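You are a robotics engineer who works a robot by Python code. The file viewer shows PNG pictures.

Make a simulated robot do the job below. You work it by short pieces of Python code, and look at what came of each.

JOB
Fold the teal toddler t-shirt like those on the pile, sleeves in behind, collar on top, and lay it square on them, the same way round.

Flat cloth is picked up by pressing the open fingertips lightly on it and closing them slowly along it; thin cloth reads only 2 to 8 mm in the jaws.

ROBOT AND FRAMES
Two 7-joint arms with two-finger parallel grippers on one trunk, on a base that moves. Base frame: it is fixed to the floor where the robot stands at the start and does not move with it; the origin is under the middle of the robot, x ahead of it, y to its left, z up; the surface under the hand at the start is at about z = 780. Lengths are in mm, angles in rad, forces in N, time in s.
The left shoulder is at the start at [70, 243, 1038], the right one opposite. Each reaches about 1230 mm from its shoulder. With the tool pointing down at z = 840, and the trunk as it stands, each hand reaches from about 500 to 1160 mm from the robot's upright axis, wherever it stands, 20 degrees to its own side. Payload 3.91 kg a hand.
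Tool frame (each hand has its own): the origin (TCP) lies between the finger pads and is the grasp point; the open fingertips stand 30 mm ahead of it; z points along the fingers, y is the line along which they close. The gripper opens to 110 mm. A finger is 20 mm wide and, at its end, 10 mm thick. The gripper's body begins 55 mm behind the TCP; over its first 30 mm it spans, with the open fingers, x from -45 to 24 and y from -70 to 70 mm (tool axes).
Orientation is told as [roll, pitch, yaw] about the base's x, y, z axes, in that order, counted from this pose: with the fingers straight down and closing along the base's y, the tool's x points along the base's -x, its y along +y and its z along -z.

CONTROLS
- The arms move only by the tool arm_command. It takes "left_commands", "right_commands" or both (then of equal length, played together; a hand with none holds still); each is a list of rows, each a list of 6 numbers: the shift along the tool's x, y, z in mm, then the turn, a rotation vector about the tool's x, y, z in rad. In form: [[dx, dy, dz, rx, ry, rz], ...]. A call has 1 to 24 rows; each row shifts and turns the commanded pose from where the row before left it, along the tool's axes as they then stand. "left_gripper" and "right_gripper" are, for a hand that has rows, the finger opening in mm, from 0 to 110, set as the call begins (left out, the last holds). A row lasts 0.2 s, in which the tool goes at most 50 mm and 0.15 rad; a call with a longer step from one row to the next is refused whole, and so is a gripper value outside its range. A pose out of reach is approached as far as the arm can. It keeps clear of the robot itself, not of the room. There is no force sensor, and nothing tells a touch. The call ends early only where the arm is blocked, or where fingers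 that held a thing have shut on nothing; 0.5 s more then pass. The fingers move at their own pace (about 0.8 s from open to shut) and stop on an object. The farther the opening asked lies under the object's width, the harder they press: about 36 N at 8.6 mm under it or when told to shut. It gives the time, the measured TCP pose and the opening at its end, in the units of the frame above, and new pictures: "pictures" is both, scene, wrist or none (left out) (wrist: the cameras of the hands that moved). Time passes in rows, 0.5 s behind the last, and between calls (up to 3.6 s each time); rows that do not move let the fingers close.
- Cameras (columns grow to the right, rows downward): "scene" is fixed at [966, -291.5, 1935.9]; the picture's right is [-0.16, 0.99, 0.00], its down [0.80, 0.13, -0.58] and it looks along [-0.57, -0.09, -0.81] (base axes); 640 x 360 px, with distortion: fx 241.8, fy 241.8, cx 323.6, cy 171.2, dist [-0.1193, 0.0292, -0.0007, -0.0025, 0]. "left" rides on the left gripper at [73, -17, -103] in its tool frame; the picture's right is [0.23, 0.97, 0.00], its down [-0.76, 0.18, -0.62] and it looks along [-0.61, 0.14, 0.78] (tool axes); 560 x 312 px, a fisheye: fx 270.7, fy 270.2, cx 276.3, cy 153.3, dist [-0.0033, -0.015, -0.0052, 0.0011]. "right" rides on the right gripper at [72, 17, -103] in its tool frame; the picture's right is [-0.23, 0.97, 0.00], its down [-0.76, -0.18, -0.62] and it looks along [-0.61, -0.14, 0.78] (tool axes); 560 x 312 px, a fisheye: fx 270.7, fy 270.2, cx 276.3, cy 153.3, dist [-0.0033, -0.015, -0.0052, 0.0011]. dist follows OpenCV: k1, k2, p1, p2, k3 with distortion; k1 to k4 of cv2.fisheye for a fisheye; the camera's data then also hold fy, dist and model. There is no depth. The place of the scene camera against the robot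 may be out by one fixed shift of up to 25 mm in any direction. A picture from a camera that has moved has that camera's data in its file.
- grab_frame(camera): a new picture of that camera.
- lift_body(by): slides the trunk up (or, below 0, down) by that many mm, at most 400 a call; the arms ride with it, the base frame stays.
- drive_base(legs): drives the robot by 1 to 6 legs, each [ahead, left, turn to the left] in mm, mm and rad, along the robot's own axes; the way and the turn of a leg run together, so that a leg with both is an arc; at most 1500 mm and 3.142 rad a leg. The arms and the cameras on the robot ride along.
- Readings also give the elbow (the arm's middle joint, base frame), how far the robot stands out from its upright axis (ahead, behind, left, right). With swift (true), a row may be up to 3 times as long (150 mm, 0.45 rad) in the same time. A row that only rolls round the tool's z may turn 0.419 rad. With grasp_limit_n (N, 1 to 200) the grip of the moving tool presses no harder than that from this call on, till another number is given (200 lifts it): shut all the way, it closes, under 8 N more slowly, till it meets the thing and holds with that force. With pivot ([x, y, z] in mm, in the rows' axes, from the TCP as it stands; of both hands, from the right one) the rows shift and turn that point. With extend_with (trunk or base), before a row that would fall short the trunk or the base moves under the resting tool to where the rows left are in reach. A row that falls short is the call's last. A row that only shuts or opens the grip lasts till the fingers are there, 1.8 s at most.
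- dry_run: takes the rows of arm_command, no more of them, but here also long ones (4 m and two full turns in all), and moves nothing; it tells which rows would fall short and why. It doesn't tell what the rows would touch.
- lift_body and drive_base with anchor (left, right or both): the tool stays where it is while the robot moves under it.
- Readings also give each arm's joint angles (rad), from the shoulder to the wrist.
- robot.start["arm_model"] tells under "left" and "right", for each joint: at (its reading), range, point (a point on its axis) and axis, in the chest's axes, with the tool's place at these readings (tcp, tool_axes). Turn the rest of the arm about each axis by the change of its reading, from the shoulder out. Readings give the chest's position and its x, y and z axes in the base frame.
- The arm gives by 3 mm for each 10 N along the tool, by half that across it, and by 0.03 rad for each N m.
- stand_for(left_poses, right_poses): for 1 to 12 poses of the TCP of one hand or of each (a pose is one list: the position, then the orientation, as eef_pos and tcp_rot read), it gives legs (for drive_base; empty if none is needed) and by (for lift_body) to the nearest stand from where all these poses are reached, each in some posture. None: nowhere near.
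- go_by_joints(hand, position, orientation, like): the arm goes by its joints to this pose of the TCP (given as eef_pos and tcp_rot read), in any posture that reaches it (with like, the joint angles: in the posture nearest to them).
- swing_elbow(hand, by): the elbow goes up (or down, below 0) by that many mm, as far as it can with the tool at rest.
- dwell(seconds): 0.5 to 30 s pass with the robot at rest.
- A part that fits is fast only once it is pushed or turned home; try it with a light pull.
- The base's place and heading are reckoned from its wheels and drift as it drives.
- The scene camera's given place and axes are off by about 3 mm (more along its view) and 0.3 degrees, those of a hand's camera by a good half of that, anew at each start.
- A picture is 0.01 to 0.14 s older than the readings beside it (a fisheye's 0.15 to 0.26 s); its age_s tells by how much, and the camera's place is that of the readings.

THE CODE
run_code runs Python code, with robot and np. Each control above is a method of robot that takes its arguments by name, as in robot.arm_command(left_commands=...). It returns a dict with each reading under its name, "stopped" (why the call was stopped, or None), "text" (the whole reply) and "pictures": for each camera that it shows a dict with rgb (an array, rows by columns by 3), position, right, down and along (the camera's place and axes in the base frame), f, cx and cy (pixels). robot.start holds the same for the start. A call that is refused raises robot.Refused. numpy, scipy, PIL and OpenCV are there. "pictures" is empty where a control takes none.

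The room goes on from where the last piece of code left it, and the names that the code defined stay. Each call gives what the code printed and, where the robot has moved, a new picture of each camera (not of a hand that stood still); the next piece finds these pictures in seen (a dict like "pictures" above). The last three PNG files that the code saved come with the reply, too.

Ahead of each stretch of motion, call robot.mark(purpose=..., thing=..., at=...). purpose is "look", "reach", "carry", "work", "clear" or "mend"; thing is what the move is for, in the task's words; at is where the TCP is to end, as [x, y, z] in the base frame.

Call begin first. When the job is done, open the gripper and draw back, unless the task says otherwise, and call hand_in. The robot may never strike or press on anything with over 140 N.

Request:
begin()

```text
The code runs in /workdir/runs/start0.
clock: 0.0
left_eef_pos: [684.1, 113.8, 1100.0]
left_tcp_rot: [0.002, 0.002, 0.0]
left_finger_gap: 110.1
left_joint angles: [1.997, 0.705, -1.597, 1.892, -1.189, 1.7, -1.932]
left_elbow: [468.0, 565.0, 1217.0]
right_eef_pos: [602.7, -412.7, 1055.6]
right_tcp_rot: [0.0, 0.0, 0.0]
right_finger_gap: 110.1
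right_joint angles: [-0.243, 2.175, 0.372, 2.086, 2.119, -1.353, 0.644]
right_elbow: [180.0, -680.0, 1339.0]
trunk travel left (down, up): [-483.0, 457.0]
robot x, y, heading: [-1.8, 0.2, -0.001]
stands out: [740.0, 270.0, 640.0, 780.0]
chest position: [8.2, -1.6, 1037.0]
chest axes: [[1.0, 0.0002, -0.0079], [-0.0002, 1.0, 0.0016], [0.0079, -0.0016, 1.0]]
at 0 s; pictures: scene, right, left
```

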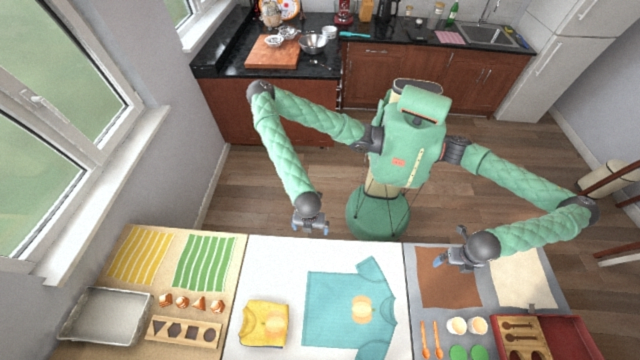

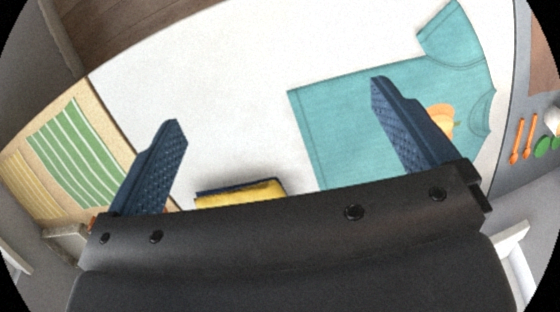

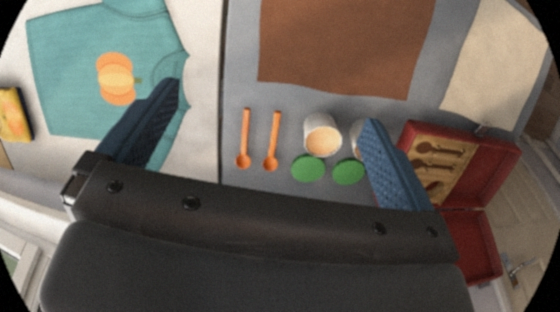

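```python
import cv2, numpy as np
from PIL import Image
st=robot.start
print(st.keys())
for k,p in st['pictures'].items():
    print(k,{a:b for a,b in p.items() if a!='rgb'})
    Image.fromarray(p['rgb']).save(f'{k}0.png')
im=st['pictures']['scene']['rgb']
Image.fromarray(im[220:360,210:430]).resize((1320,840),Image.BICUBIC).save('scene_zoom.png')
print(st['arm_model'])
print(st['text'])
```

```text
dict_keys(['stopped', 'text', 'clock', 'left_eef_pos', 'left_tcp_rot', 'left_finger_gap', 'left_joint angles', 'left_elbow', 'right_eef_pos', 'right_tcp_rot', 'right_finger_gap', 'right_joint angles', 'right_elbow', 'trunk travel left (down, up)', 'robot x, y, heading', 'stands out', 'chest position', 'chest axes', 'pictures', 'arm_model'])
scene {'position': array([ 966. , -291.5, 1935.9]), 'right': array([-0.1563,  0.9877,  0.    ]), 'down': array([ 0.8048,  0.1273, -0.5797]), 'along': array([-0.5726, -0.0906, -0.8148]), 'f': 241.8, 'cx': 323.6, 'cy': 171.2, 'fy': 241.8, 'dist': array([-0.1193,  0.0292, -0.0007, -0.0025,  0.    ]), 'model': 'radial', 'age_s': 0.108}
right {'position': array([ 530.5, -395.8, 1159.2]), 'right': array([ 0.2265,  0.974 , -0.0018]), 'down': array([ 0.7633, -0.1763,  0.6217]), 'along': array([ 0.6051, -0.1422, -0.7833]), 'f': 270.7, 'cx': 276.3, 'cy': 153.3, 'fy': 270.2, 'dist': array([-0.0033, -0.015 , -0.0052,  0.0011]), 'model': 'fisheye', 'age_s': 0.205}
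left {'position': array([ 611.6,   96.7, 1203.1]), 'right': array([-0.2286,  0.9735,  0.0013]), 'down': array([0.7631, 0.1784, 0.6211]), 'along': array([ 0.6044,  0.143 , -0.7838]), 'f': 270.7, 'cx': 276.3, 'cy': 153.3, 'fy': 270.2, 'dist': array([-0.0033, -0.015 , -0.0052,  0.0011]), 'model': 'fisheye', 'age_s': 0.194}
{'left': {'at': [1.99596, 0.70476, -1.59767, 1.89264, -1.18892, 1.69925, -1.93278], 'range': [[-1.15192, 2.96706], [-0.40143, 2.56563], [-2.56563, 2.56563], [0.03491, 2.51327], [-2.86234, 2.86234], [-2.00713, 2.00713], [-3.00197, 3.00197]], 'point': [[61.8, 157.5, 1.0], [61.8, 244.1, 0.8], [174.0, 349.3, 52.5], [458.0, 566.5, 182.4], [545.2, 432.3, 218.1], [663.9, 117.5, 263.9], [664.7, 117.4, 208.9]], 'axis': [[0.0, -1.0, 0.0016], [-0.4196, 0.0014, 0.9077], [-0.6915, -0.6483, -0.3187], [0.4037, 0.0191, -0.9147], [-0.3496, 0.9271, -0.135], [0.935, 0.3544, 0.0127], [-0.0143, 0.002, 0.9999]], 'slides': [False, False, False, False, False, False, False], 'tcp': [666.7, 117.2, 73.9], 'tool_axes': [[-0.9999, -0.0003, -0.0143], [-0.0003, 1.0, -0.002], [0.0143, -0.002, -0.9999]]}, 'right': {'at': [-0.2419, 2.17503, 0.37263, 2.08497, 2.11796, -1.35228, 0.64315], 'range': [[-1.15192, 2.96706], [-0.40143, 2.56563], [-2.56563, 2.56563], [0.03491, 2.51327], [-2.86234, 2.86234], [-2.00713, 2.00713], [-3.00197, 3.00197]], 'point': [[61.8, -154.2, 1.5], [61.8, -240.9, 1.6], [83.2, -374.2, 91.5], [169.3, -677.8, 304.0], [316.6, -607.2, 290.2], [582.9, -408.7, 219.9], [583.8, -409.0, 164.9]], 'axis': [[0.0, -1.0, 0.0016], [-0.9728, 0.0004, 0.2319], [0.1317, -0.822, 0.554], [-0.1764, 0.5305, 0.8291], [0.7845, 0.5845, -0.2071], [0.5995, -0.8003, 0.0121], [0.0152, -0.0037, -0.9999]], 'slides': [False, False, False, False, False, False, False], 'tcp': [585.8, -409.5, 29.9], 'tool_axes':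 [[-0.9999, 0.0002, -0.0152], [0.0003, 1.0, -0.0037], [0.0152, -0.0037, -0.9999]]}}
clock: 0.0
left_eef_pos: [684.1, 113.8, 1100.0]
left_tcp_rot: [0.002, 0.002, 0.0]
left_finger_gap: 110.1
left_joint angles: [1.997, 0.705, -1.597, 1.892, -1.189, 1.7, -1.932]
left_elbow: [468.0, 565.0, 1217.0]
right_eef_pos: [602.7, -412.7, 1055.6]
right_tcp_rot: [0.0, 0.0, 0.0]
right_finger_gap: 110.1
right_joint angles: [-0.243, 2.175, 0.372, 2.086, 2.119, -1.353, 0.644]
right_elbow: [180.0, -680.0, 1339.0]
trunk travel left (down, up): [-483.0, 457.0]
robot x, y, heading: [-1.8, 0.2, -0.001]
stands out: [740.0, 270.0, 640.0, 780.0]
chest position: [8.2, -1.6, 1037.0]
chest axes: [[1.0, 0.0002, -0.0079], [-0.0002, 1.0, 0.0016], [0.0079, -0.0016, 1.0]]
at 0 s; pictures: right0.png, left0.png, scene_zoom.png
```

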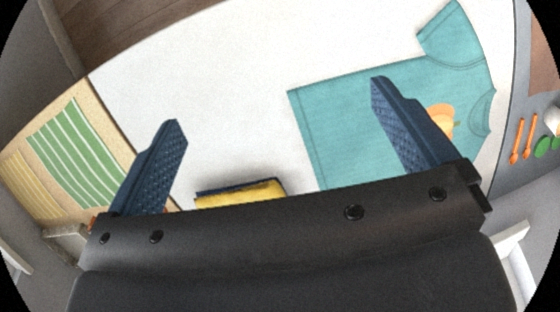

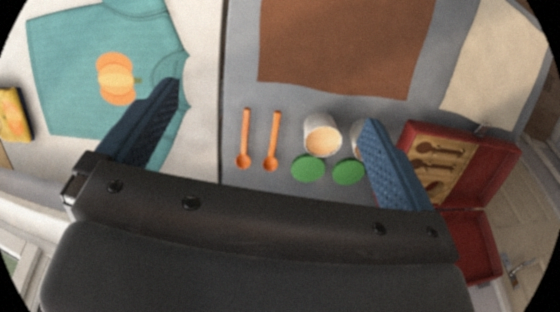

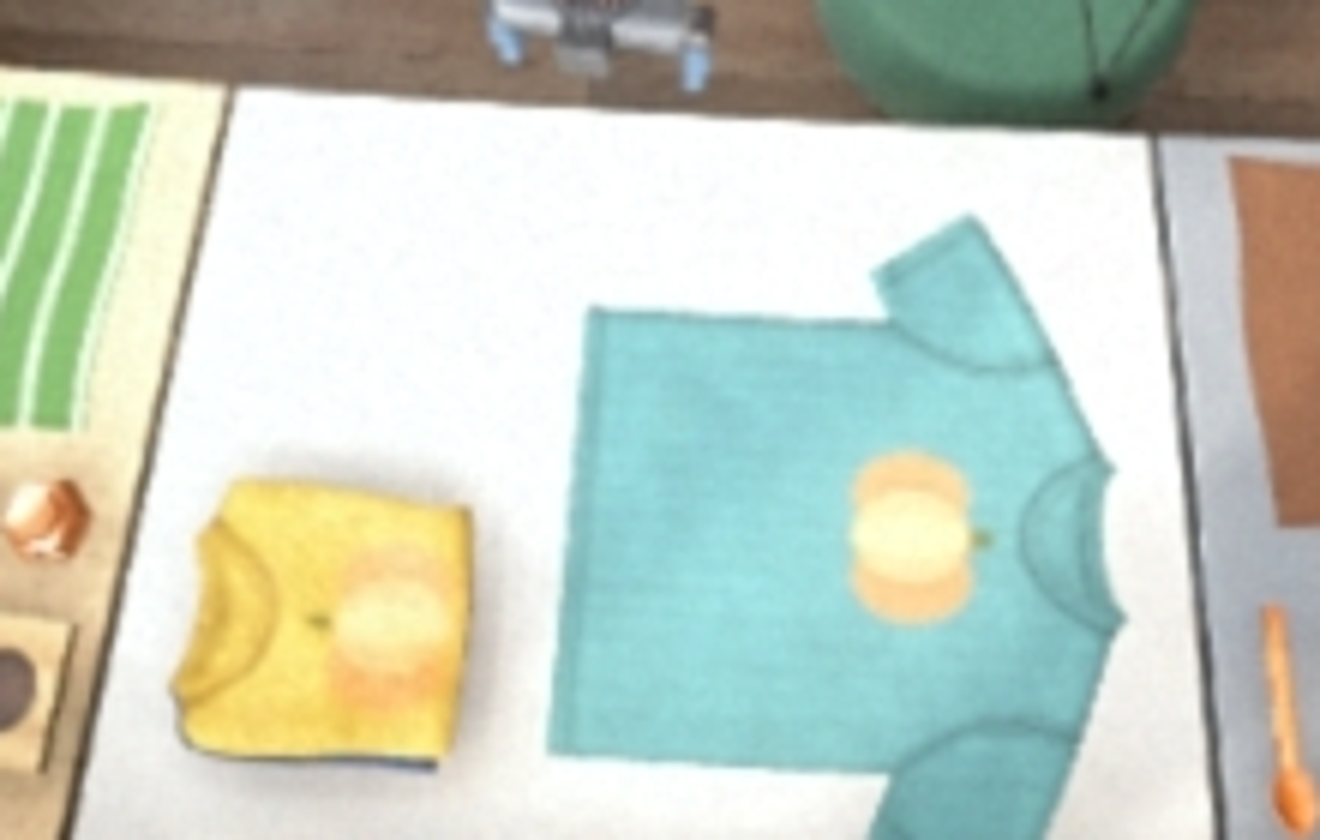

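```python
def proj(p,P):
    P=np.asarray(P,float); sh=P.shape[:-1]
    d=P.reshape(-1,3)-p['position']
    X=d@p['right'];Y=d@p['down'];Z=d@p['along']
    k=p['dist']
    if p['model']=='fisheye':
        r=np.hypot(X,Y); th=np.arctan2(r,Z)
        td=th*(1+k[0]*th**2+k[1]*th**4+k[2]*th**6+k[3]*th**8)
        s=td/np.maximum(r,1e-9); x=X*s;y=Y*s
        bad=th>1.35
    else:
        a=X/Z;b=Y/Z;r2=a*a+b*b
        rad=1+k[0]*r2+k[1]*r2**2+k[4]*r2**3
        x=a*rad+2*k[2]*a*b+k[3]*(r2+2*a*a); y=b*rad+k[2]*(r2+2*b*b)+2*k[3]*a*b
        bad=Z<=0
    uv=np.stack([p['f']*x+p['cx'],p['fy']*y+p['cy']],-1); uv[bad]=-1000
    return uv.reshape(sh+(2,))
def ray(p,u,v):
    K=np.array([[p['f'],0,p['cx']],[0,p['fy'],p['cy']],[0,0,1.]])
    pt=np.array([[[u,v]]],float)
    if p['model']=='fisheye': n=cv2.fisheye.undistortPoints(pt,K,np.array(p['dist'],float))[0,0]
    else: n=cv2.undistortPointsIter(pt,K,np.array(p['dist'],float),None,None,(3,100,1e-9))[0,0]
    d=n[0]*p['right']+n[1]*p['down']+p['along']; return d/np.linalg.norm(d)
def onz(p,u,v,z=780):
    d=ray(p,u,v); return p['position']+d*(z-p['position'][2])/d[2]
def topmap(p,z=780,xr=(400,1200),yr=(-750,200),s=1.3,grid=50,name=None):
    # columns = +y, rows = +x (as the scene camera sees it)
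    xs=np.arange(xr[0],xr[1],1/s); ys=np.arange(yr[0],yr[1],1/s)
    Y,X=np.meshgrid(ys,xs); uv=proj(p,np.stack([X,Y,np.full_like(X,z)],-1)).astype(np.float32)
    im=cv2.remap(np.ascontiguousarray(p['rgb']),uv[...,0],uv[...,1],cv2.INTER_CUBIC)
    if grid:
        o=im.copy()
        for x in range(int(np.ceil(xr[0]/grid)*grid),xr[1],grid):
            r=int(round((x-xr[0])*s)); cv2.line(o,(0,r),(im.shape[1],r),(255,0,0),1)
        for y in range(int(np.ceil(yr[0]/grid)*grid),yr[1],grid):
            c=int(round((y-yr[0])*s)); cv2.line(o,(c,0),(c,im.shape[0]),(255,0,0),1)
        im=cv2.addWeighted(o,0.25,im,0.75,0)
        for x in range(int(np.ceil(xr[0]/grid)*grid),xr[1],grid):
            cv2.putText(im,str(x),(2,int((x-xr[0])*s)-2),0,0.42,(200,0,0),1,cv2.LINE_AA)
        for y in range(int(np.ceil(yr[0]/grid)*grid),yr[1],grid):
            cv2.putText(im,str(y),(int((y-yr[0])*s)+2,12),0,0.42,(200,0,0),1,cv2.LINE_AA)
    if name: Image.fromarray(im).save(name)
    return im
P0=st['pictures']
for k in P0: topmap(P0[k],name=f'top_{k}.png')
```

```text
at 0 s; pictures: top_scene.png, top_right.png, top_left.png
```

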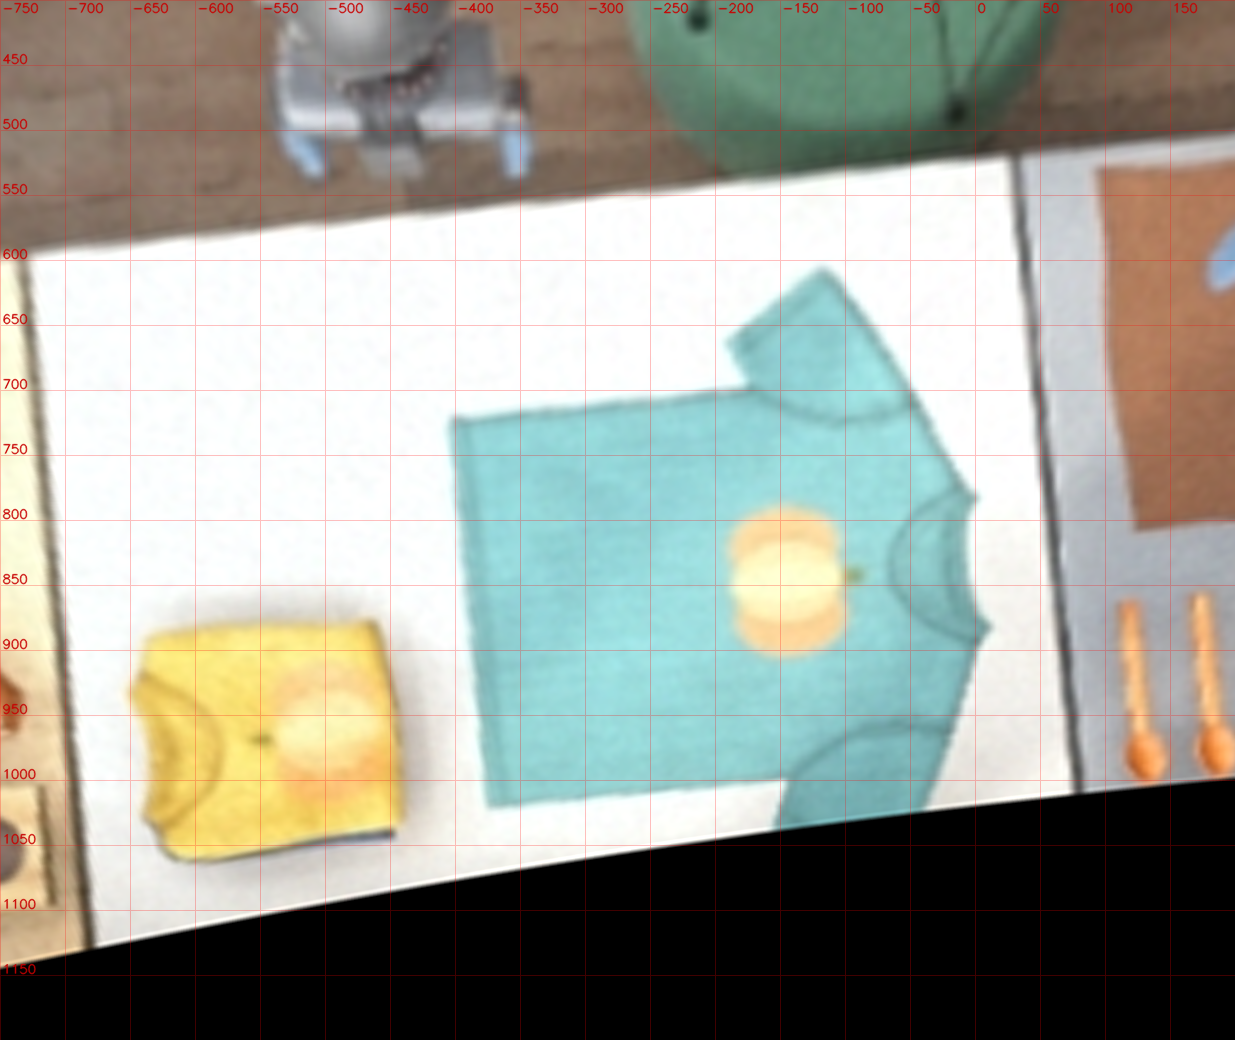

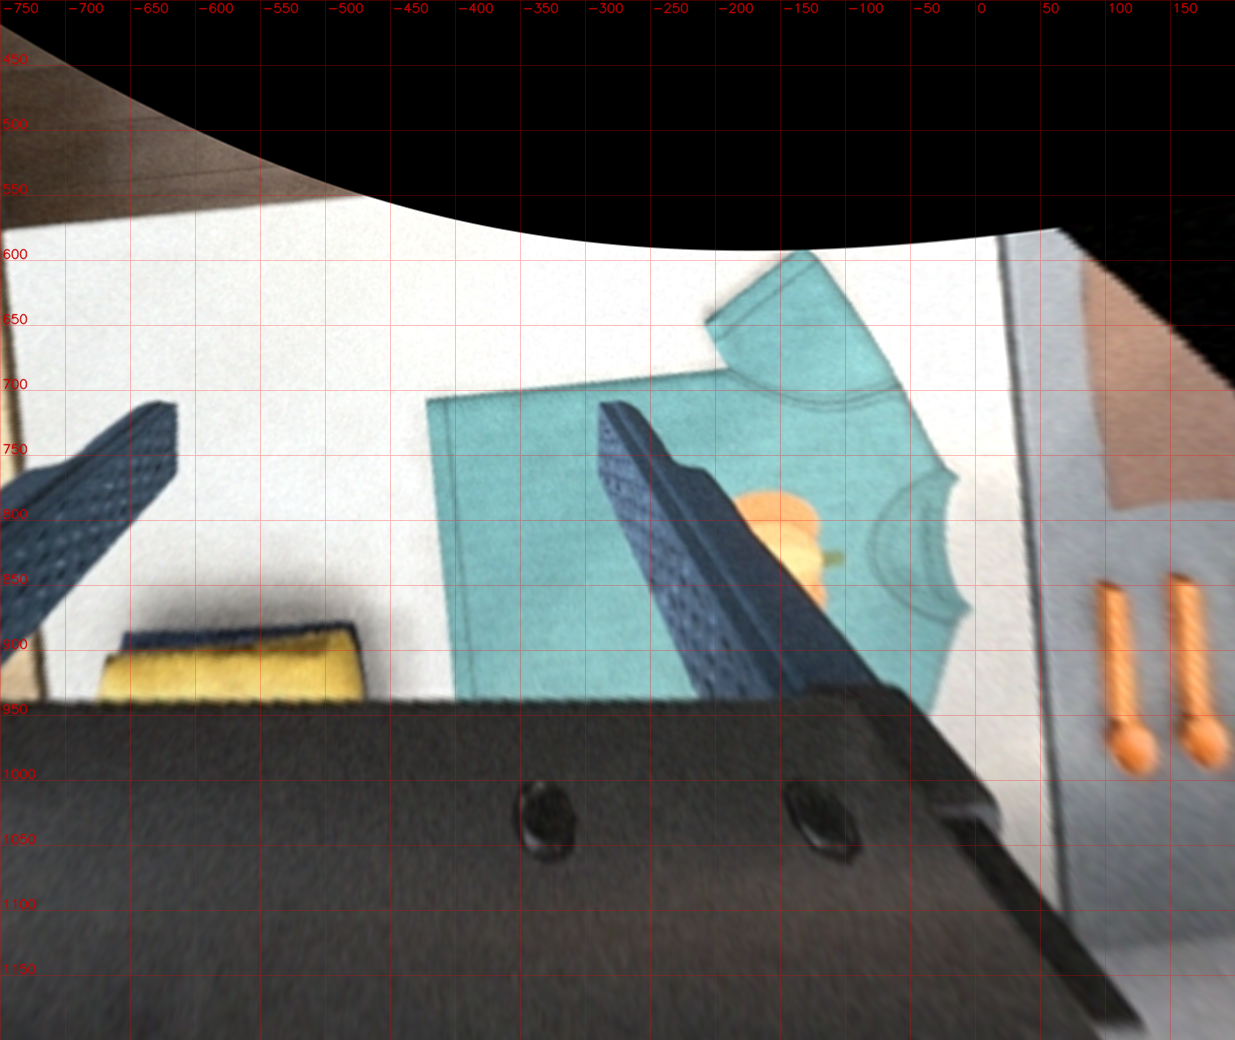

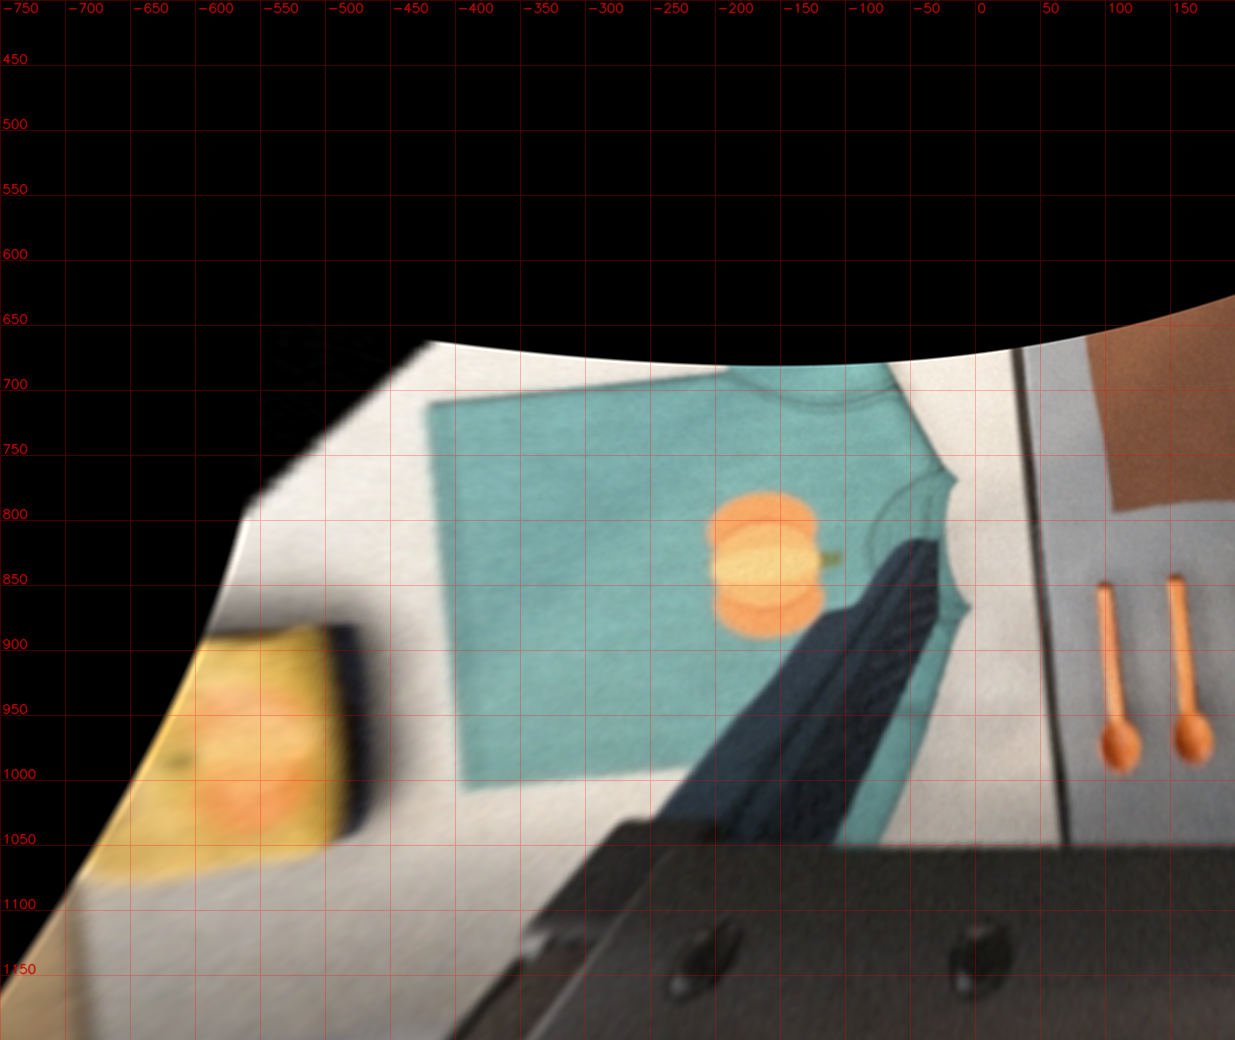

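```python
SH=np.array([-14.3,-16.3,0.])
def grab(cam,n=6):
    ims=[]
    for i in range(n):
        r=robot.grab_frame(camera=cam); p=r['pictures'][cam]; ims.append(p['rgb'].astype(np.float32))
    p=dict(p); p['rgb']=np.clip(np.mean(ims,0),0,255).astype(np.uint8)
    if cam=='scene': p['position']=np.array(p['position'])+SH
    return p
A=0.095
U=np.array([np.cos(A),np.sin(A),0]);V=np.array([-np.sin(A),np.cos(A),0]);Z=np.array([0,0,1.])
def W(u,v,z): return u*U+v*V+z*Z
def T(P): P=np.asarray(P,float); return np.array([P@U,P@V,P[2]])
def tmap(p,z=781,ur=(480,1140),vr=(-820,0),s=1.5,grid=50,name=None,gain=None):
    us=np.arange(ur[0],ur[1],1/s); vs=np.arange(vr[0],vr[1],1/s)
    VV,UU=np.meshgrid(vs,us); P=UU[...,None]*U+VV[...,None]*V+z*Z
    uv=proj(p,P).astype(np.float32)
    im=cv2.remap(np.ascontiguousarray(p['rgb']),uv[...,0],uv[...,1],cv2.INTER_CUBIC)
    if gain: im=np.clip((im.astype(float)-gain[0])*gain[1],0,255).astype(np.uint8)
    if grid:
        o=im.copy()
        R=range(int(np.ceil(ur[0]/grid)*grid),ur[1],grid); C=range(int(np.ceil(vr[0]/grid)*grid),vr[1],grid)
        for x in R:
            r=int(round((x-ur[0])*s)); cv2.line(o,(0,r),(im.shape[1],r),(255,0,0),1)
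        for y in C:
            c=int(round((y-vr[0])*s)); cv2.line(o,(c,0),(c,im.shape[0]),(255,0,0),1)
        im=cv2.addWeighted(o,0.25,im,0.75,0)
        for x in R: cv2.putText(im,str(x),(2,int((x-ur[0])*s)-2),0,0.42,(200,0,0),1,cv2.LINE_AA)
        for y in C: cv2.putText(im,str(y),(int((y-vr[0])*s)+2,12),0,0.42,(200,0,0),1,cv2.LINE_AA)
    if name: Image.fromarray(im).save(name)
    return im
S0=grab('scene',10);L0=grab('left',10);R0=grab('right',10)
tmap(S0,name='a.png')
a=tmap(S0,z=812,ur=(790,1050),vr=(-790,-510),s=2.4,grid=20)
b=tmap(L0,z=812,ur=(790,1050),vr=(-790,-510),s=2.4,grid=20)
Image.fromarray(np.hstack([a,b])).save('b.png')
c=Image.fromarray(R0['rgb'][160:220,180:300]).resize((960,480),Image.BICUBIC)
d=Image.fromarray(L0['rgb'][75:155,0:60]).resize((360,480),Image.BICUBIC)
Image.fromarray(np.hstack([np.array(c),np.array(d)])).save('c.png')
```

```text
at 0 s; pictures: a.png, b.png, c.png
```

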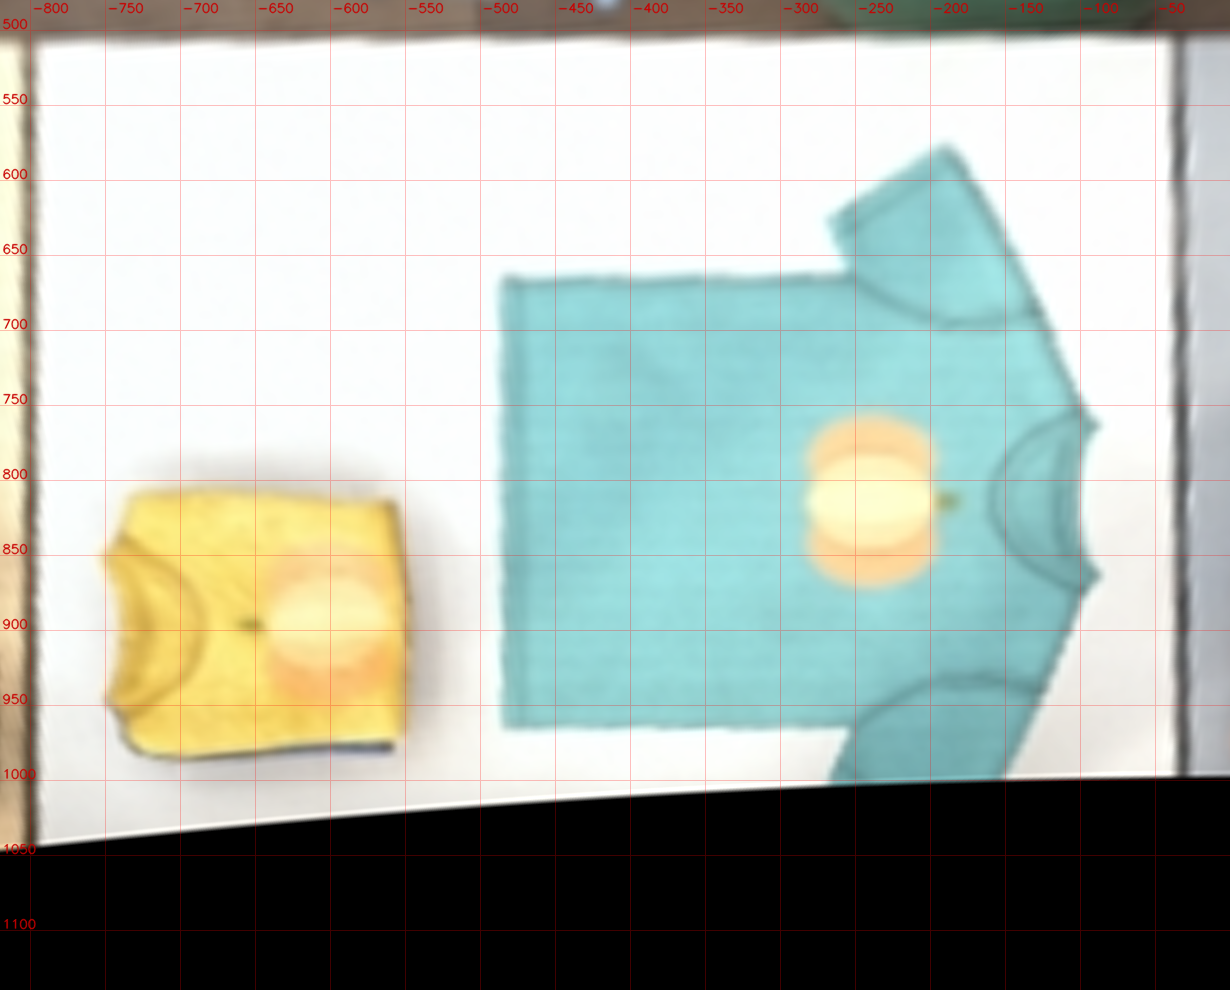

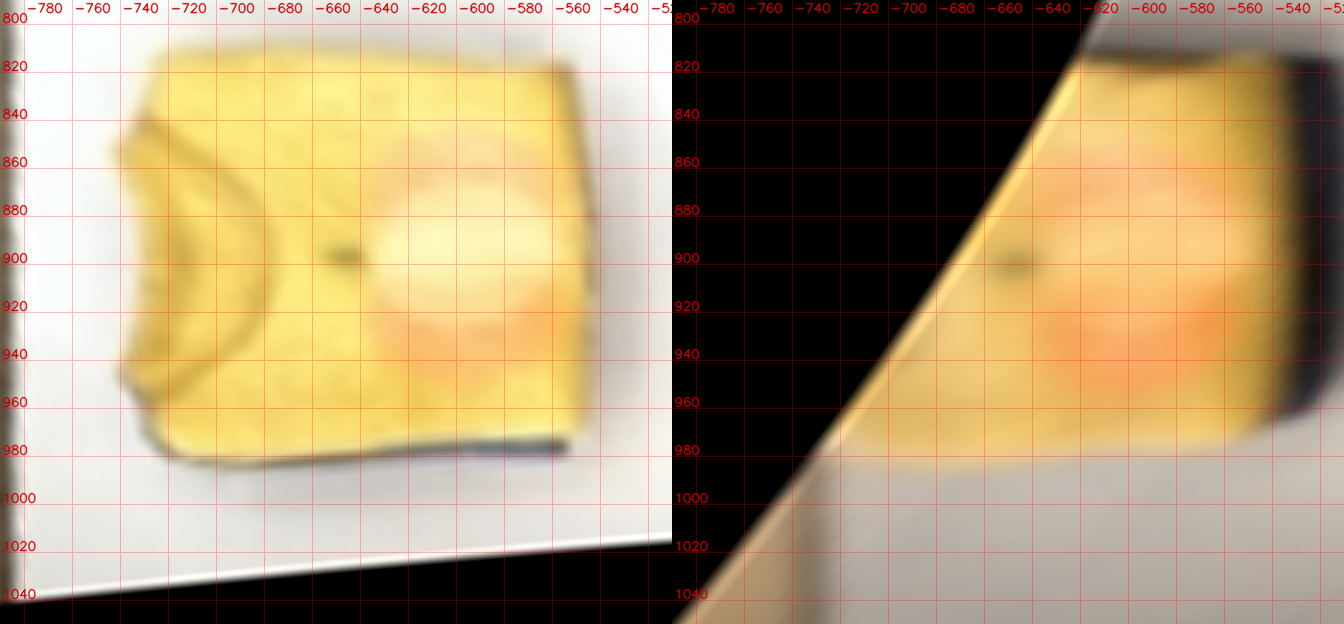

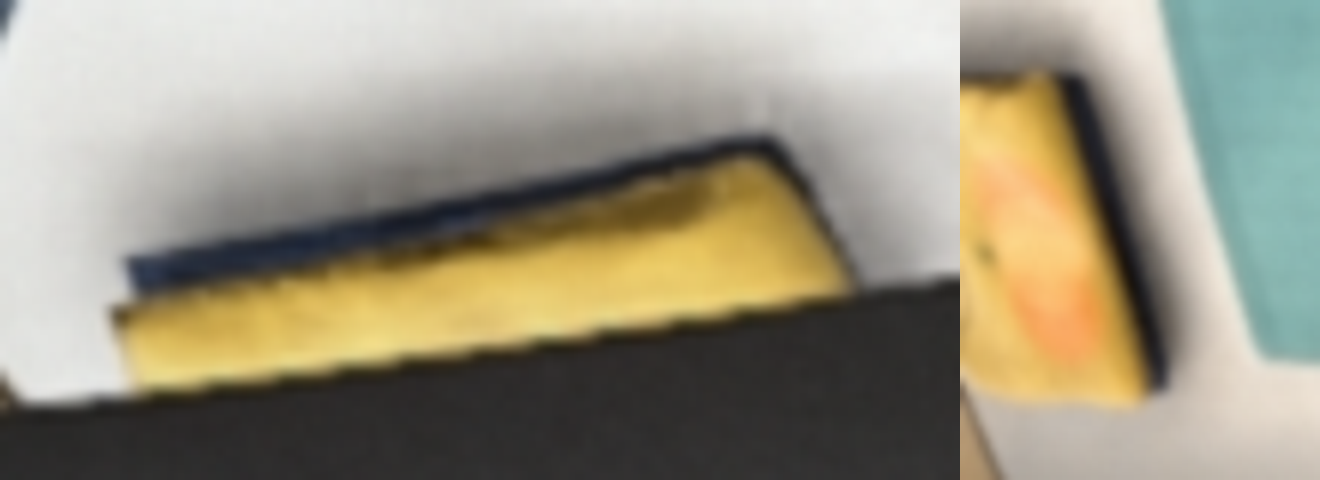

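```python
from scipy.spatial.transform import Rotation as Rot, Slerp
from scipy.interpolate import PchipInterpolator, CubicSpline
RD=np.diag([-1.,1,-1])
def Rrpy(r): return Rot.from_euler('xyz',r).as_matrix()@RD
def rpy(R): return Rot.from_matrix(R@RD.T).as_euler('xyz')
def Rt(yaw,tv=0,tu=0):
    # yaw from table axes; tv: turn about v (positive: fingers point to -u); tu: turn about u (positive: fingers point to +v)
    return Rot.from_rotvec(U*tu).as_matrix()@Rot.from_rotvec(V*tv).as_matrix()@Rrpy([0,0,A+yaw])
cmd={h:(np.array(st[h+'_eef_pos'],float),Rrpy(st[h+'_tcp_rot'])) for h in('left','right')}
last=st
def rows_of(h,poses):
    p,R=cmd[h]; out=[]
    for q,Q in poses:
        out.append([float(x) for x in list(R.T@(q-p))+list(Rot.from_matrix(R.T@Q).as_rotvec())]); p,R=q,Q
    return out
def ease(n,a=0.25):
    t=np.linspace(0,1,2001); v=np.minimum(1,np.minimum(t,1-t)/a+0.15); s=np.cumsum(v); s=(s-s[0])/(s[-1]-s[0])
    return np.interp(np.arange(1,n+1)/n,t,s)
def path(h,way,n,Rs=None,a=0.25,rspan=(0,1)):
    # way: base-frame points after the present one; Rs: end orientation
    pts=np.array([cmd[h][0]]+list(way)); d=np.r_[0,np.cumsum(np.linalg.norm(np.diff(pts,axis=0),axis=1)+1e-6)]
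    f=PchipInterpolator(d/d[-1],pts); tt=np.linspace(0,1,500); pp=f(tt)
    L=np.r_[0,np.cumsum(np.linalg.norm(np.diff(pp,axis=0),axis=1)+1e-9)]; L/=L[-1]
    s=ease(n,a); P=f(np.interp(s,L,tt))
    R0_=cmd[h][1]; R1=R0_ if Rs is None else Rs
    sl=Slerp([0,1],Rot.from_matrix([R0_,R1]))
    k=np.clip((s-rspan[0])/(rspan[1]-rspan[0]),0,1)
    return [(P[i],sl(k[i]).as_matrix()) for i in range(n)]
def report(r):
    print('stopped',r['stopped'],'t',r['clock'])
    for h in('left','right'):
        m=np.array(r[h+'_eef_pos']); 
        e=Rot.from_matrix(Rrpy(r[h+'_tcp_rot'])@cmd[h][1].T).as_rotvec()
        print(h,'uvz',T(m).round(1),'err',(T(m)-T(cmd[h][0])).round(1),'rot err',e.round(3),'gap',r[h+'_finger_gap'],'q',r[h+'_joint angles'],'elbow',T(r[h+'_elbow']).round(0))
def go(left=None,right=None,lg=None,rg=None,dry=False,**kw):
    global last
    args={}
    for h,ps,g in(('left',left,lg),('right',right,rg)):
        if ps is not None:
            rw=rows_of(h,ps); args[h+'_commands']=rw
            a=np.array(rw)
            if dry: print(h,'max step',np.linalg.norm(a[:,:3],axis=1).max().round(1),np.linalg.norm(a[:,3:],axis=1).max().round(3))
            if g is not None and not dry: args[h+'_gripper']=g
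    if dry:
        r=robot.dry_run(**args); print(r['text']); return r
    r=robot.arm_command(**args,**kw); last=r
    for h,ps in(('left',left),('right',right)):
        if ps is not None: cmd[h]=ps[-1]
    report(r)
    if r['stopped']: print(r['text'])
    return r
def hold(h,n=1): return [cmd[h]]*n
H=np.pi/2
pl=path('left',[W(722,-105,930),W(731,-132,838)],17,Rt(H),rspan=(0,0.93))
pr=path('right',[W(715,-469,925),W(731,-469,838)],17,Rt(H),rspan=(0,0.93))
go(pl,pr,dry=True)
# whole first step, dry
def seq(v): return [(W(731,v,838),Rt(H)),(W(731,v,809),Rt(H)),(W(760,v,1000),Rt(H)),(W(600,v,1150),Rt(H)),(W(550,v,1140),Rt(H)),(W(900,v,815),Rt(H,0.55))]
go(seq(-132),seq(-469),dry=True)
```

```text
left max step 23.8 0.129
right max step 21.4 0.129
every row is in reach
left max step 477.6 1.666
right max step 477.6 1.666
right hand would fall short: row 6 (row 6: joint 1, 2 at its end (1 is at the shoulder); short by 82.0 mm and 0.087 rad; another posture of the arm reaches the last pose; with extend_with the robot looks for a place from which the rows are in reach)
at 0 s; pictures: scene
```

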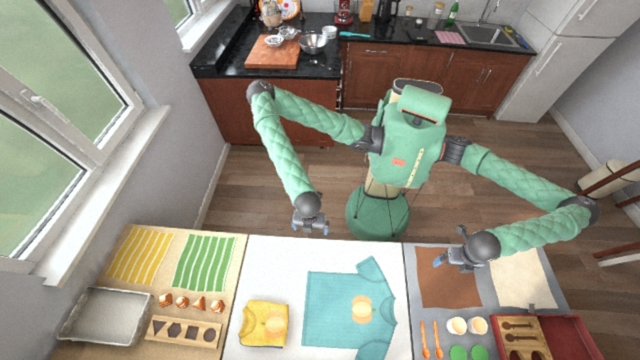

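```python
from scipy.optimize import least_squares
AM=st['arm_model']
def fk(h,q,chest=None,full=False):
    m=AM[h]; Rm=np.eye(3); t=np.zeros(3); pts=[]
    for i in range(7):
        a=np.array(m['axis'][i]); a/=np.linalg.norm(a); p=np.array(m['point'][i])
        pts.append(Rm@p+t)
        Ri=Rot.from_rotvec(a*(q[i]-m['at'][i])).as_matrix()
        t=Rm@(p-Ri@p)+t; Rm=Rm@Ri
    P=Rm@np.array(m['tcp'])+t; Q=Rm@np.array(m['tool_axes']).T
    c=chest or (np.array(last['chest position']),np.array(last['chest axes']).T)
    if full: return c[1]@P+c[0],c[1]@Q,[c[1]@x+c[0] for x in pts]
    return c[1]@P+c[0],c[1]@Q
def ik(h,P,Q,q0,chest=None,w=0.3,mid=0.0):
    rg=np.array(AM[h]['range']); q0=np.clip(q0,rg[:,0]+0.021,rg[:,1]-0.021); c=rg.mean(1); hw=(rg[:,1]-rg[:,0])/2
    def f(q):
        p,R=fk(h,q,chest); return np.r_[p-P,300*Rot.from_matrix(R@Q.T).as_rotvec(),w*(q-q0),mid*((q-c)/hw)**3]
    s=least_squares(f,q0,bounds=(rg[:,0]+0.02,rg[:,1]-0.02)); return s.x,np.linalg.norm(s.fun[:6])
for h in AM: print(fk(h,st[h+'_joint angles'])[0])
rng=np.random.default_rng(0)
for h,v in(('right',-469),('left',-132)):
  for P,Q in [seq(v)[i] for i in (0,4,5)]:
    print(h,T(P)); sols=[]
    for k in range(14):
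        rg=np.array(AM[h]['range']); q,e=ik(h,P,Q,rng.uniform(rg[:,0],rg[:,1]),w=0.05,mid=3)
        if e<2 and not any(np.abs(q-s).max()<0.2 for s in sols):
            sols.append(q); print('  ',q.round(2),T(fk(h,q,full=True)[2][3]).round(0))
def seq2(v,tv,u=900): return seq(v)[:5]+[(W(u,v,815),Rt(H,tv))]
for tv in(0,0.3): go(seq2(-132,tv),seq2(-469,tv),dry=True)
```

```text
[ 675.58877924  115.89129789 1106.9013252 ]
[ 593.68930524 -410.83679051 1060.50485071]
right [ 731. -469.  838.]
   [ 1.66  1.05 -1.71  1.76 -1.54  1.5   2.18] [ 302. -726. 1060.]
   [ 2.21 -0.31  2.5   1.76 -2.2  -0.89 -2.58] [ 494. -145. 1327.]
   [-0.88  2.33  0.56  1.76 -1.16  1.06  2.08] [ 328. -656. 1258.]
   [ 1.62  1.05 -1.66  1.76  1.59 -1.53 -0.96] [ 302. -726. 1050.]
right [ 550. -469. 1140.]
   [ 2.77 -0.38  2.43  2.01  0.58  1.15  0.59] [ 273.  -90. 1504.]
   [ 2.77 -0.38  2.43  2.01 -2.56 -1.15 -2.55] [ 273.  -90. 1504.]
   [-0.25  2.12  0.55  2.01  2.15 -1.55 -1.01] [ 110. -707. 1320.]
   [ 2.26  1.22 -1.78  2.01 -1.17  1.87  2.3 ] [ 174. -758. 1171.]
   [-0.19  2.19  0.43  2.01 -0.94  1.48  2.08] [  99. -686. 1353.]
right [ 900. -469.  815.]
   [ 1.69  0.5  -2.05  0.84 -1.11  1.88  1.75] [ 512. -523. 1080.]
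   [ 1.65  0.51 -1.94  0.84  1.95 -1.92 -1.37] [ 510. -529. 1064.]
   [ 1.71 -0.22  2.11  0.84  0.8   1.75  0.97] [ 585. -214. 1095.]
left [ 731. -132.  838.]
   [ 1.76  0.36 -1.83  1.72  1.72 -1.36  2.98] [ 616.  345. 1127.]
   [ 1.73  0.37 -1.79  1.72 -1.44  1.39 -0.16] [ 617.  348. 1113.]
left [ 550. -132. 1140.]
   [ 2.46  0.33 -1.95  1.93  2.36 -1.31  2.98] [ 447.  347. 1433.]
   [ 2.2   0.39 -1.68  1.93 -0.97  1.51  0.01] [ 524.  368. 1339.]
left [ 900. -132.  815.]
   [ 1.59  0.11 -1.77  0.84  2.12 -1.81  2.41] [ 634.  204. 1040.]
   [ 1.63  0.09 -1.88  0.84 -0.92  1.77 -0.76] [ 633.  199. 1059.]
left max step 477.6 1.666
right max step 477.6 1.666
every row is in reach
left max step 477.6 1.666
right max step 477.6 1.666
right hand would fall short: row 6 (row 6: joint 1, 2 at its end (1 is at the shoulder); short by 44.0 mm and 0.035 rad; another posture of the arm reaches the last pose; with extend_with the robot looks for a place from which the rows are in reach)
at 0 s; pictures: scene
```

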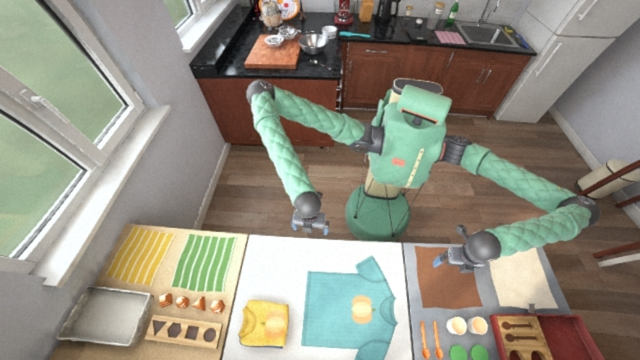

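```python
q0=np.array(st['right_joint angles'])
for guess in ([1.62,1.05,-1.66,1.76,1.59,-1.53,-0.96],[1.75,1.1,-1.95,1.76,1.9,-1.45,-0.96]):
    q1,e=ik('right',W(725,-469,890),Rt(H),np.array(guess)); print(q1.round(2),e)
    for t in np.linspace(0,1,9):
        p,R,pts=fk('right',q0+(q1-q0)*t,full=True); print('  ',T(p).round(0),rpy(R).round(2),T(pts[3]).round(0))
```

```text
[ 1.68  1.06 -1.63  1.78  1.63 -1.59 -0.95] 2.5232097863853545e-05
   [ 552. -465. 1061.] [-0. -0. -0.] [ 115. -694. 1338.]
   [ 524. -566. 1055.] [ 0.05 -0.06  0.03] [  39. -731. 1284.]
   [ 503. -633. 1021.] [ 0.12 -0.1   0.11] [  -6. -759. 1210.]
   [ 503. -663.  969.] [ 0.18 -0.15  0.26] [ -13. -779. 1131.]
   [ 528. -657.  916.] [ 0.21 -0.2   0.46] [  15. -789. 1060.]
   [ 573. -622.  876.] [ 0.2  -0.24  0.73] [  73. -789. 1012.]
   [ 627. -570.  858.] [ 0.14 -0.24  1.04] [ 148. -779.  995.]
   [ 679. -514.  863.] [ 0.05 -0.16  1.36] [ 228. -759. 1014.]
   [ 725. -469.  890.] [-0.   -0.    1.67] [ 297. -728. 1067.]
[ 1.89  1.04 -1.91  1.78  1.71 -1.48 -0.96] 6.024667228671256e-05
   [ 552. -465. 1061.] [-0. -0. -0.] [ 115. -694. 1338.]
   [ 521. -570. 1053.] [ 0.07 -0.06  0.01] [  32. -731. 1283.]
   [ 499. -637. 1012.] [ 0.16 -0.11  0.09] [ -14. -760. 1205.]
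   [ 503. -660.  954.] [ 0.24 -0.17  0.23] [ -18. -780. 1122.]
   [ 533. -643.  898.] [ 0.28 -0.24  0.44] [  18. -789. 1053.]
   [ 583. -599.  860.] [ 0.25 -0.29  0.72] [  83. -788. 1013.]
   [ 637. -542.  847.] [ 0.17 -0.29  1.05] [ 162. -777. 1010.]
   [ 685. -493.  857.] [ 0.06 -0.19  1.38] [ 239. -755. 1048.]
   [ 725. -469.  890.] [ 0.   -0.    1.67] [ 295. -723. 1121.]
at 0 s; pictures: none, as the robot has not moved
```

```python
def sync(r,hs=('left','right')):
    global last
    last=r
    for h in hs: cmd[h]=(np.array(r[h+'_eef_pos'],float),Rrpy(r[h+'_tcp_rot']))
fl=lambda a:[float(x) for x in a]
robot.mark(purpose='reach',thing='teal t-shirt, near fold line at hem and shoulder',at=fl(W(731,-469,809)))
r=robot.go_by_joints(hand='right',position=fl(W(725,-469,900)),orientation=fl(rpy(Rt(H))),like=[1.68,1.06,-1.63,1.78,1.63,-1.59,-0.95])
print(r['text']); sync(r,('right',))
if not r['stopped']:
    pl=path('left',[W(722,-105,930),W(731,-132,832)],15,Rt(H),rspan=(0,0.95))
    pr=path('right',[W(731,-469,832)],15,Rt(H))
    r=go(pl,pr,lg=50,rg=50)
```

```text
clock: 8.4
left_eef_pos: [684.1, 113.6, 1099.7]
left_tcp_rot: [0.002, 0.002, 0.0]
left_finger_gap: 110.1
left_joint angles: [2.002, 0.705, -1.599, 1.894, -1.185, 1.7, -1.932]
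left_elbow: [466.0, 565.0, 1217.0]
right_eef_pos: [766.4, -397.9, 900.1]
right_tcp_rot: [0.002, -0.003, 1.662]
right_finger_gap: 110.1
right_joint angles: [1.651, 1.073, -1.557, 1.798, 1.625, -1.637, -0.935]
right_elbow: [360.0, -700.0, 1060.1]
trunk travel left (down, up): [-483.0, 457.0]
robot x, y, heading: [-1.8, 0.2, -0.001]
stands out: [840.0, 270.0, 640.0, 790.0]
chest position: [9.6, -1.7, 1034.9]
chest axes: [[1.0, 0.0002, -0.0093], [-0.0002, 1.0, 0.0016], [0.0093, -0.0016, 1.0]]
stopped None t 12.4
left uvz [ 730.2 -131.3  833.6] err [-0.8  0.7  1.6] rot err [ 0.002  0.002 -0.006] gap 49.8 q [1.829, 0.361, -1.901, 1.749, -1.375, 1.297, -0.159] elbow [ 609.  344. 1158.]
right uvz [ 730.8 -469.   832.2] err [-0.2 -0.   0.2] rot err [0.002 0.002 0.003] gap 50.1 q [1.567, 1.066, -1.576, 1.792, 1.56, -1.557, -0.942] elbow [ 296. -729. 1036.]
at 12 s; pictures: scene, right, left
```

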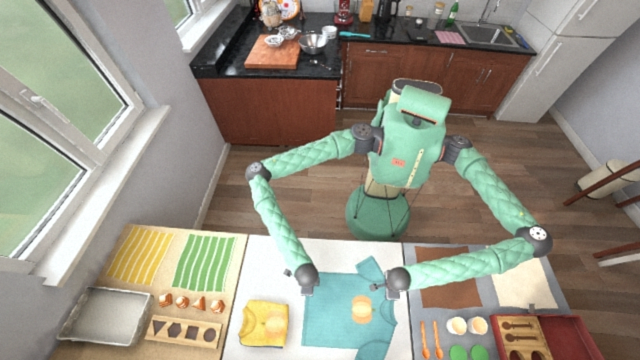

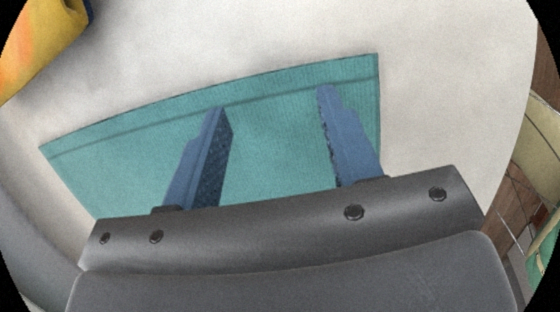

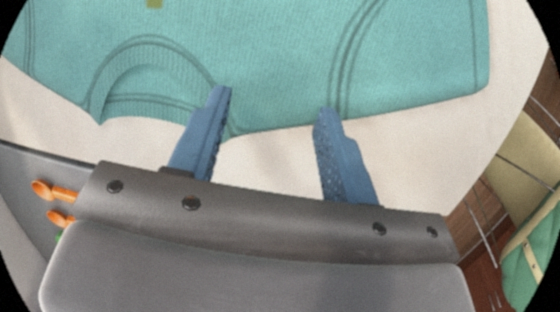

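```python
L1=grab('left',4);R1=grab('right',4)
def mark(im,pts,ur,vr,s,col=(255,0,255)):
    for u,v in pts: cv2.drawMarker(im,(int(round((v-vr[0])*s)),int(round((u-ur[0])*s))),col,cv2.MARKER_CROSS,10,1)
    return im
a=tmap(R1,z=781,ur=(560,1000),vr=(-540,-380),s=2.2,grid=20); mark(a,[(706,-469),(756,-469)],(560,1000),(-540,-380),2.2)
b=tmap(L1,z=781,ur=(560,1000),vr=(-300,-40),s=2.2,grid=20); mark(b,[(706,-132),(756,-132)],(560,1000),(-300,-40),2.2)
Image.fromarray(np.hstack([a,b])).save('a.png')
def tri(obs):
    M=np.zeros((3,3));b=np.zeros(3)
    for p,u,v in obs:
        d=ray(p,u,v); N=np.eye(3)-np.outer(d,d); M+=N; b+=N@p['position']
    return T(np.linalg.solve(M,b))
print(tri([(R1,377.5,53),(R0,287,91),(L0,28,3)]), T(onz(R1,377.5,53,781)),T(onz(R1,38,147,781)))
for z in (776,779,782,785): print(z,np.linalg.norm(onz(R1,377.5,53,z)-onz(R1,38,147,z)),T(onz(R1,377.5,53,z)).round(1),T(onz(R0,287,91,z)).round(1))
```

```text
[ 651.33239635 -482.56737843  776.71955911] [ 663.95275629 -484.03645736  781.        ] [ 971.96615669 -483.56478329  781.        ]
776 317.9753967788449 [ 662.3 -482.2  776. ] [ 666.7 -486.6  776. ]
779 311.9984156363854 [ 663.3 -483.3  779. ] [ 665.3 -486.3  779. ]
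782 306.0214344939259 [ 664.3 -484.4  782. ] [ 663.9 -485.9  782. ]
785 300.0444533514665 [ 665.3 -485.5  785. ] [ 662.5 -485.6  785. ]
at 12 s; pictures: a.png
```

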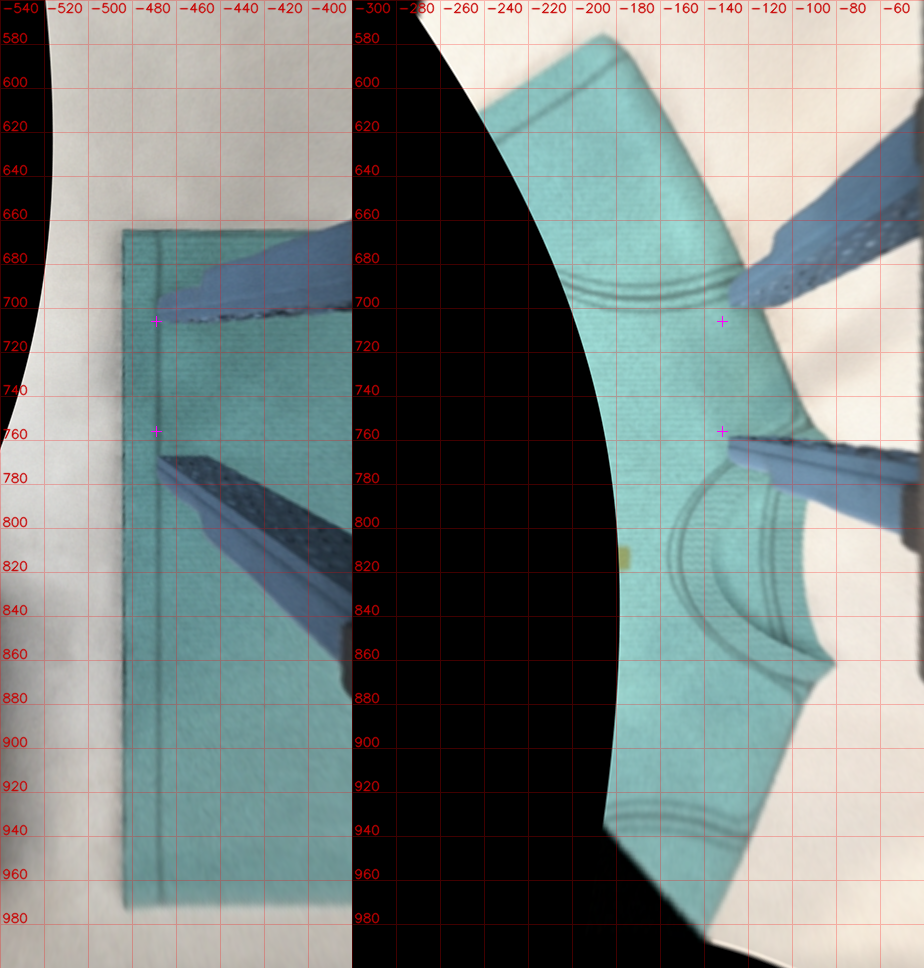

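```python
r=go(path('left',[W(731,-133,810)],4),path('right',[W(731,-469,810)],4))
```

```text
stopped None t 13.7
left uvz [ 730.5 -131.9  812.7] err [-0.5  1.1  2.7] rot err [ 0.002  0.002 -0.004] gap 49.8 q [1.81, 0.353, -1.922, 1.744, -1.395, 1.271, -0.155] elbow [ 613.  340. 1150.]
right uvz [ 731.2 -468.8  812.6] err [0.2 0.2 2.6] rot err [ 0.    -0.     0.003] gap 50.1 q [1.557, 1.065, -1.604, 1.789, 1.546, -1.524, -0.942] elbow [ 297. -728. 1034.]
at 14 s; pictures: scene, right, left
```

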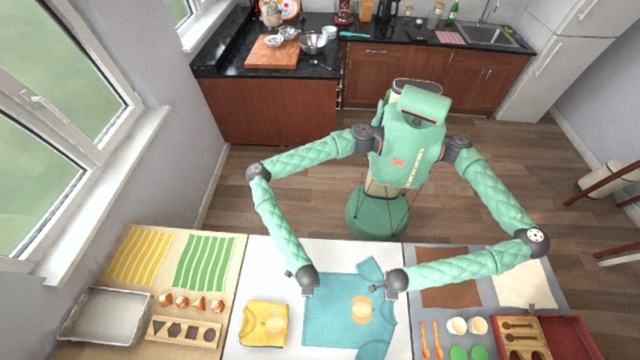

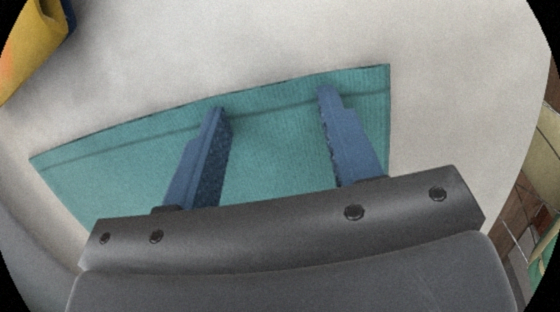

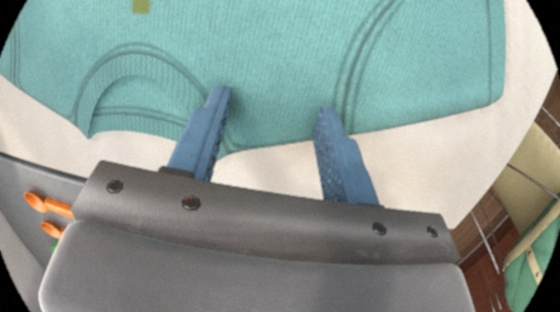

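```python
robot.mark(purpose='work',thing='teal t-shirt: pinch the near fold line',at=fl(W(731,-469,812)))
r=go(hold('left'),hold('right'),lg=0,rg=0,grasp_limit_n=25)
```

```text
stopped None t 16.3
left uvz [ 730.4 -132.5  812.8] err [-0.6  0.5  2.8] rot err [-0.    -0.    -0.003] gap 4.2 q [1.81, 0.353, -1.922, 1.744, -1.396, 1.271, -0.152] elbow [ 613.  339. 1149.]
right uvz [ 731.3 -468.5  812.6] err [0.3 0.5 2.6] rot err [ 0.002 -0.004  0.004] gap 4.2 q [1.555, 1.065, -1.602, 1.789, 1.545, -1.52, -0.944] elbow [ 296. -729. 1033.]
at 16 s; pictures: scene, right, left
```

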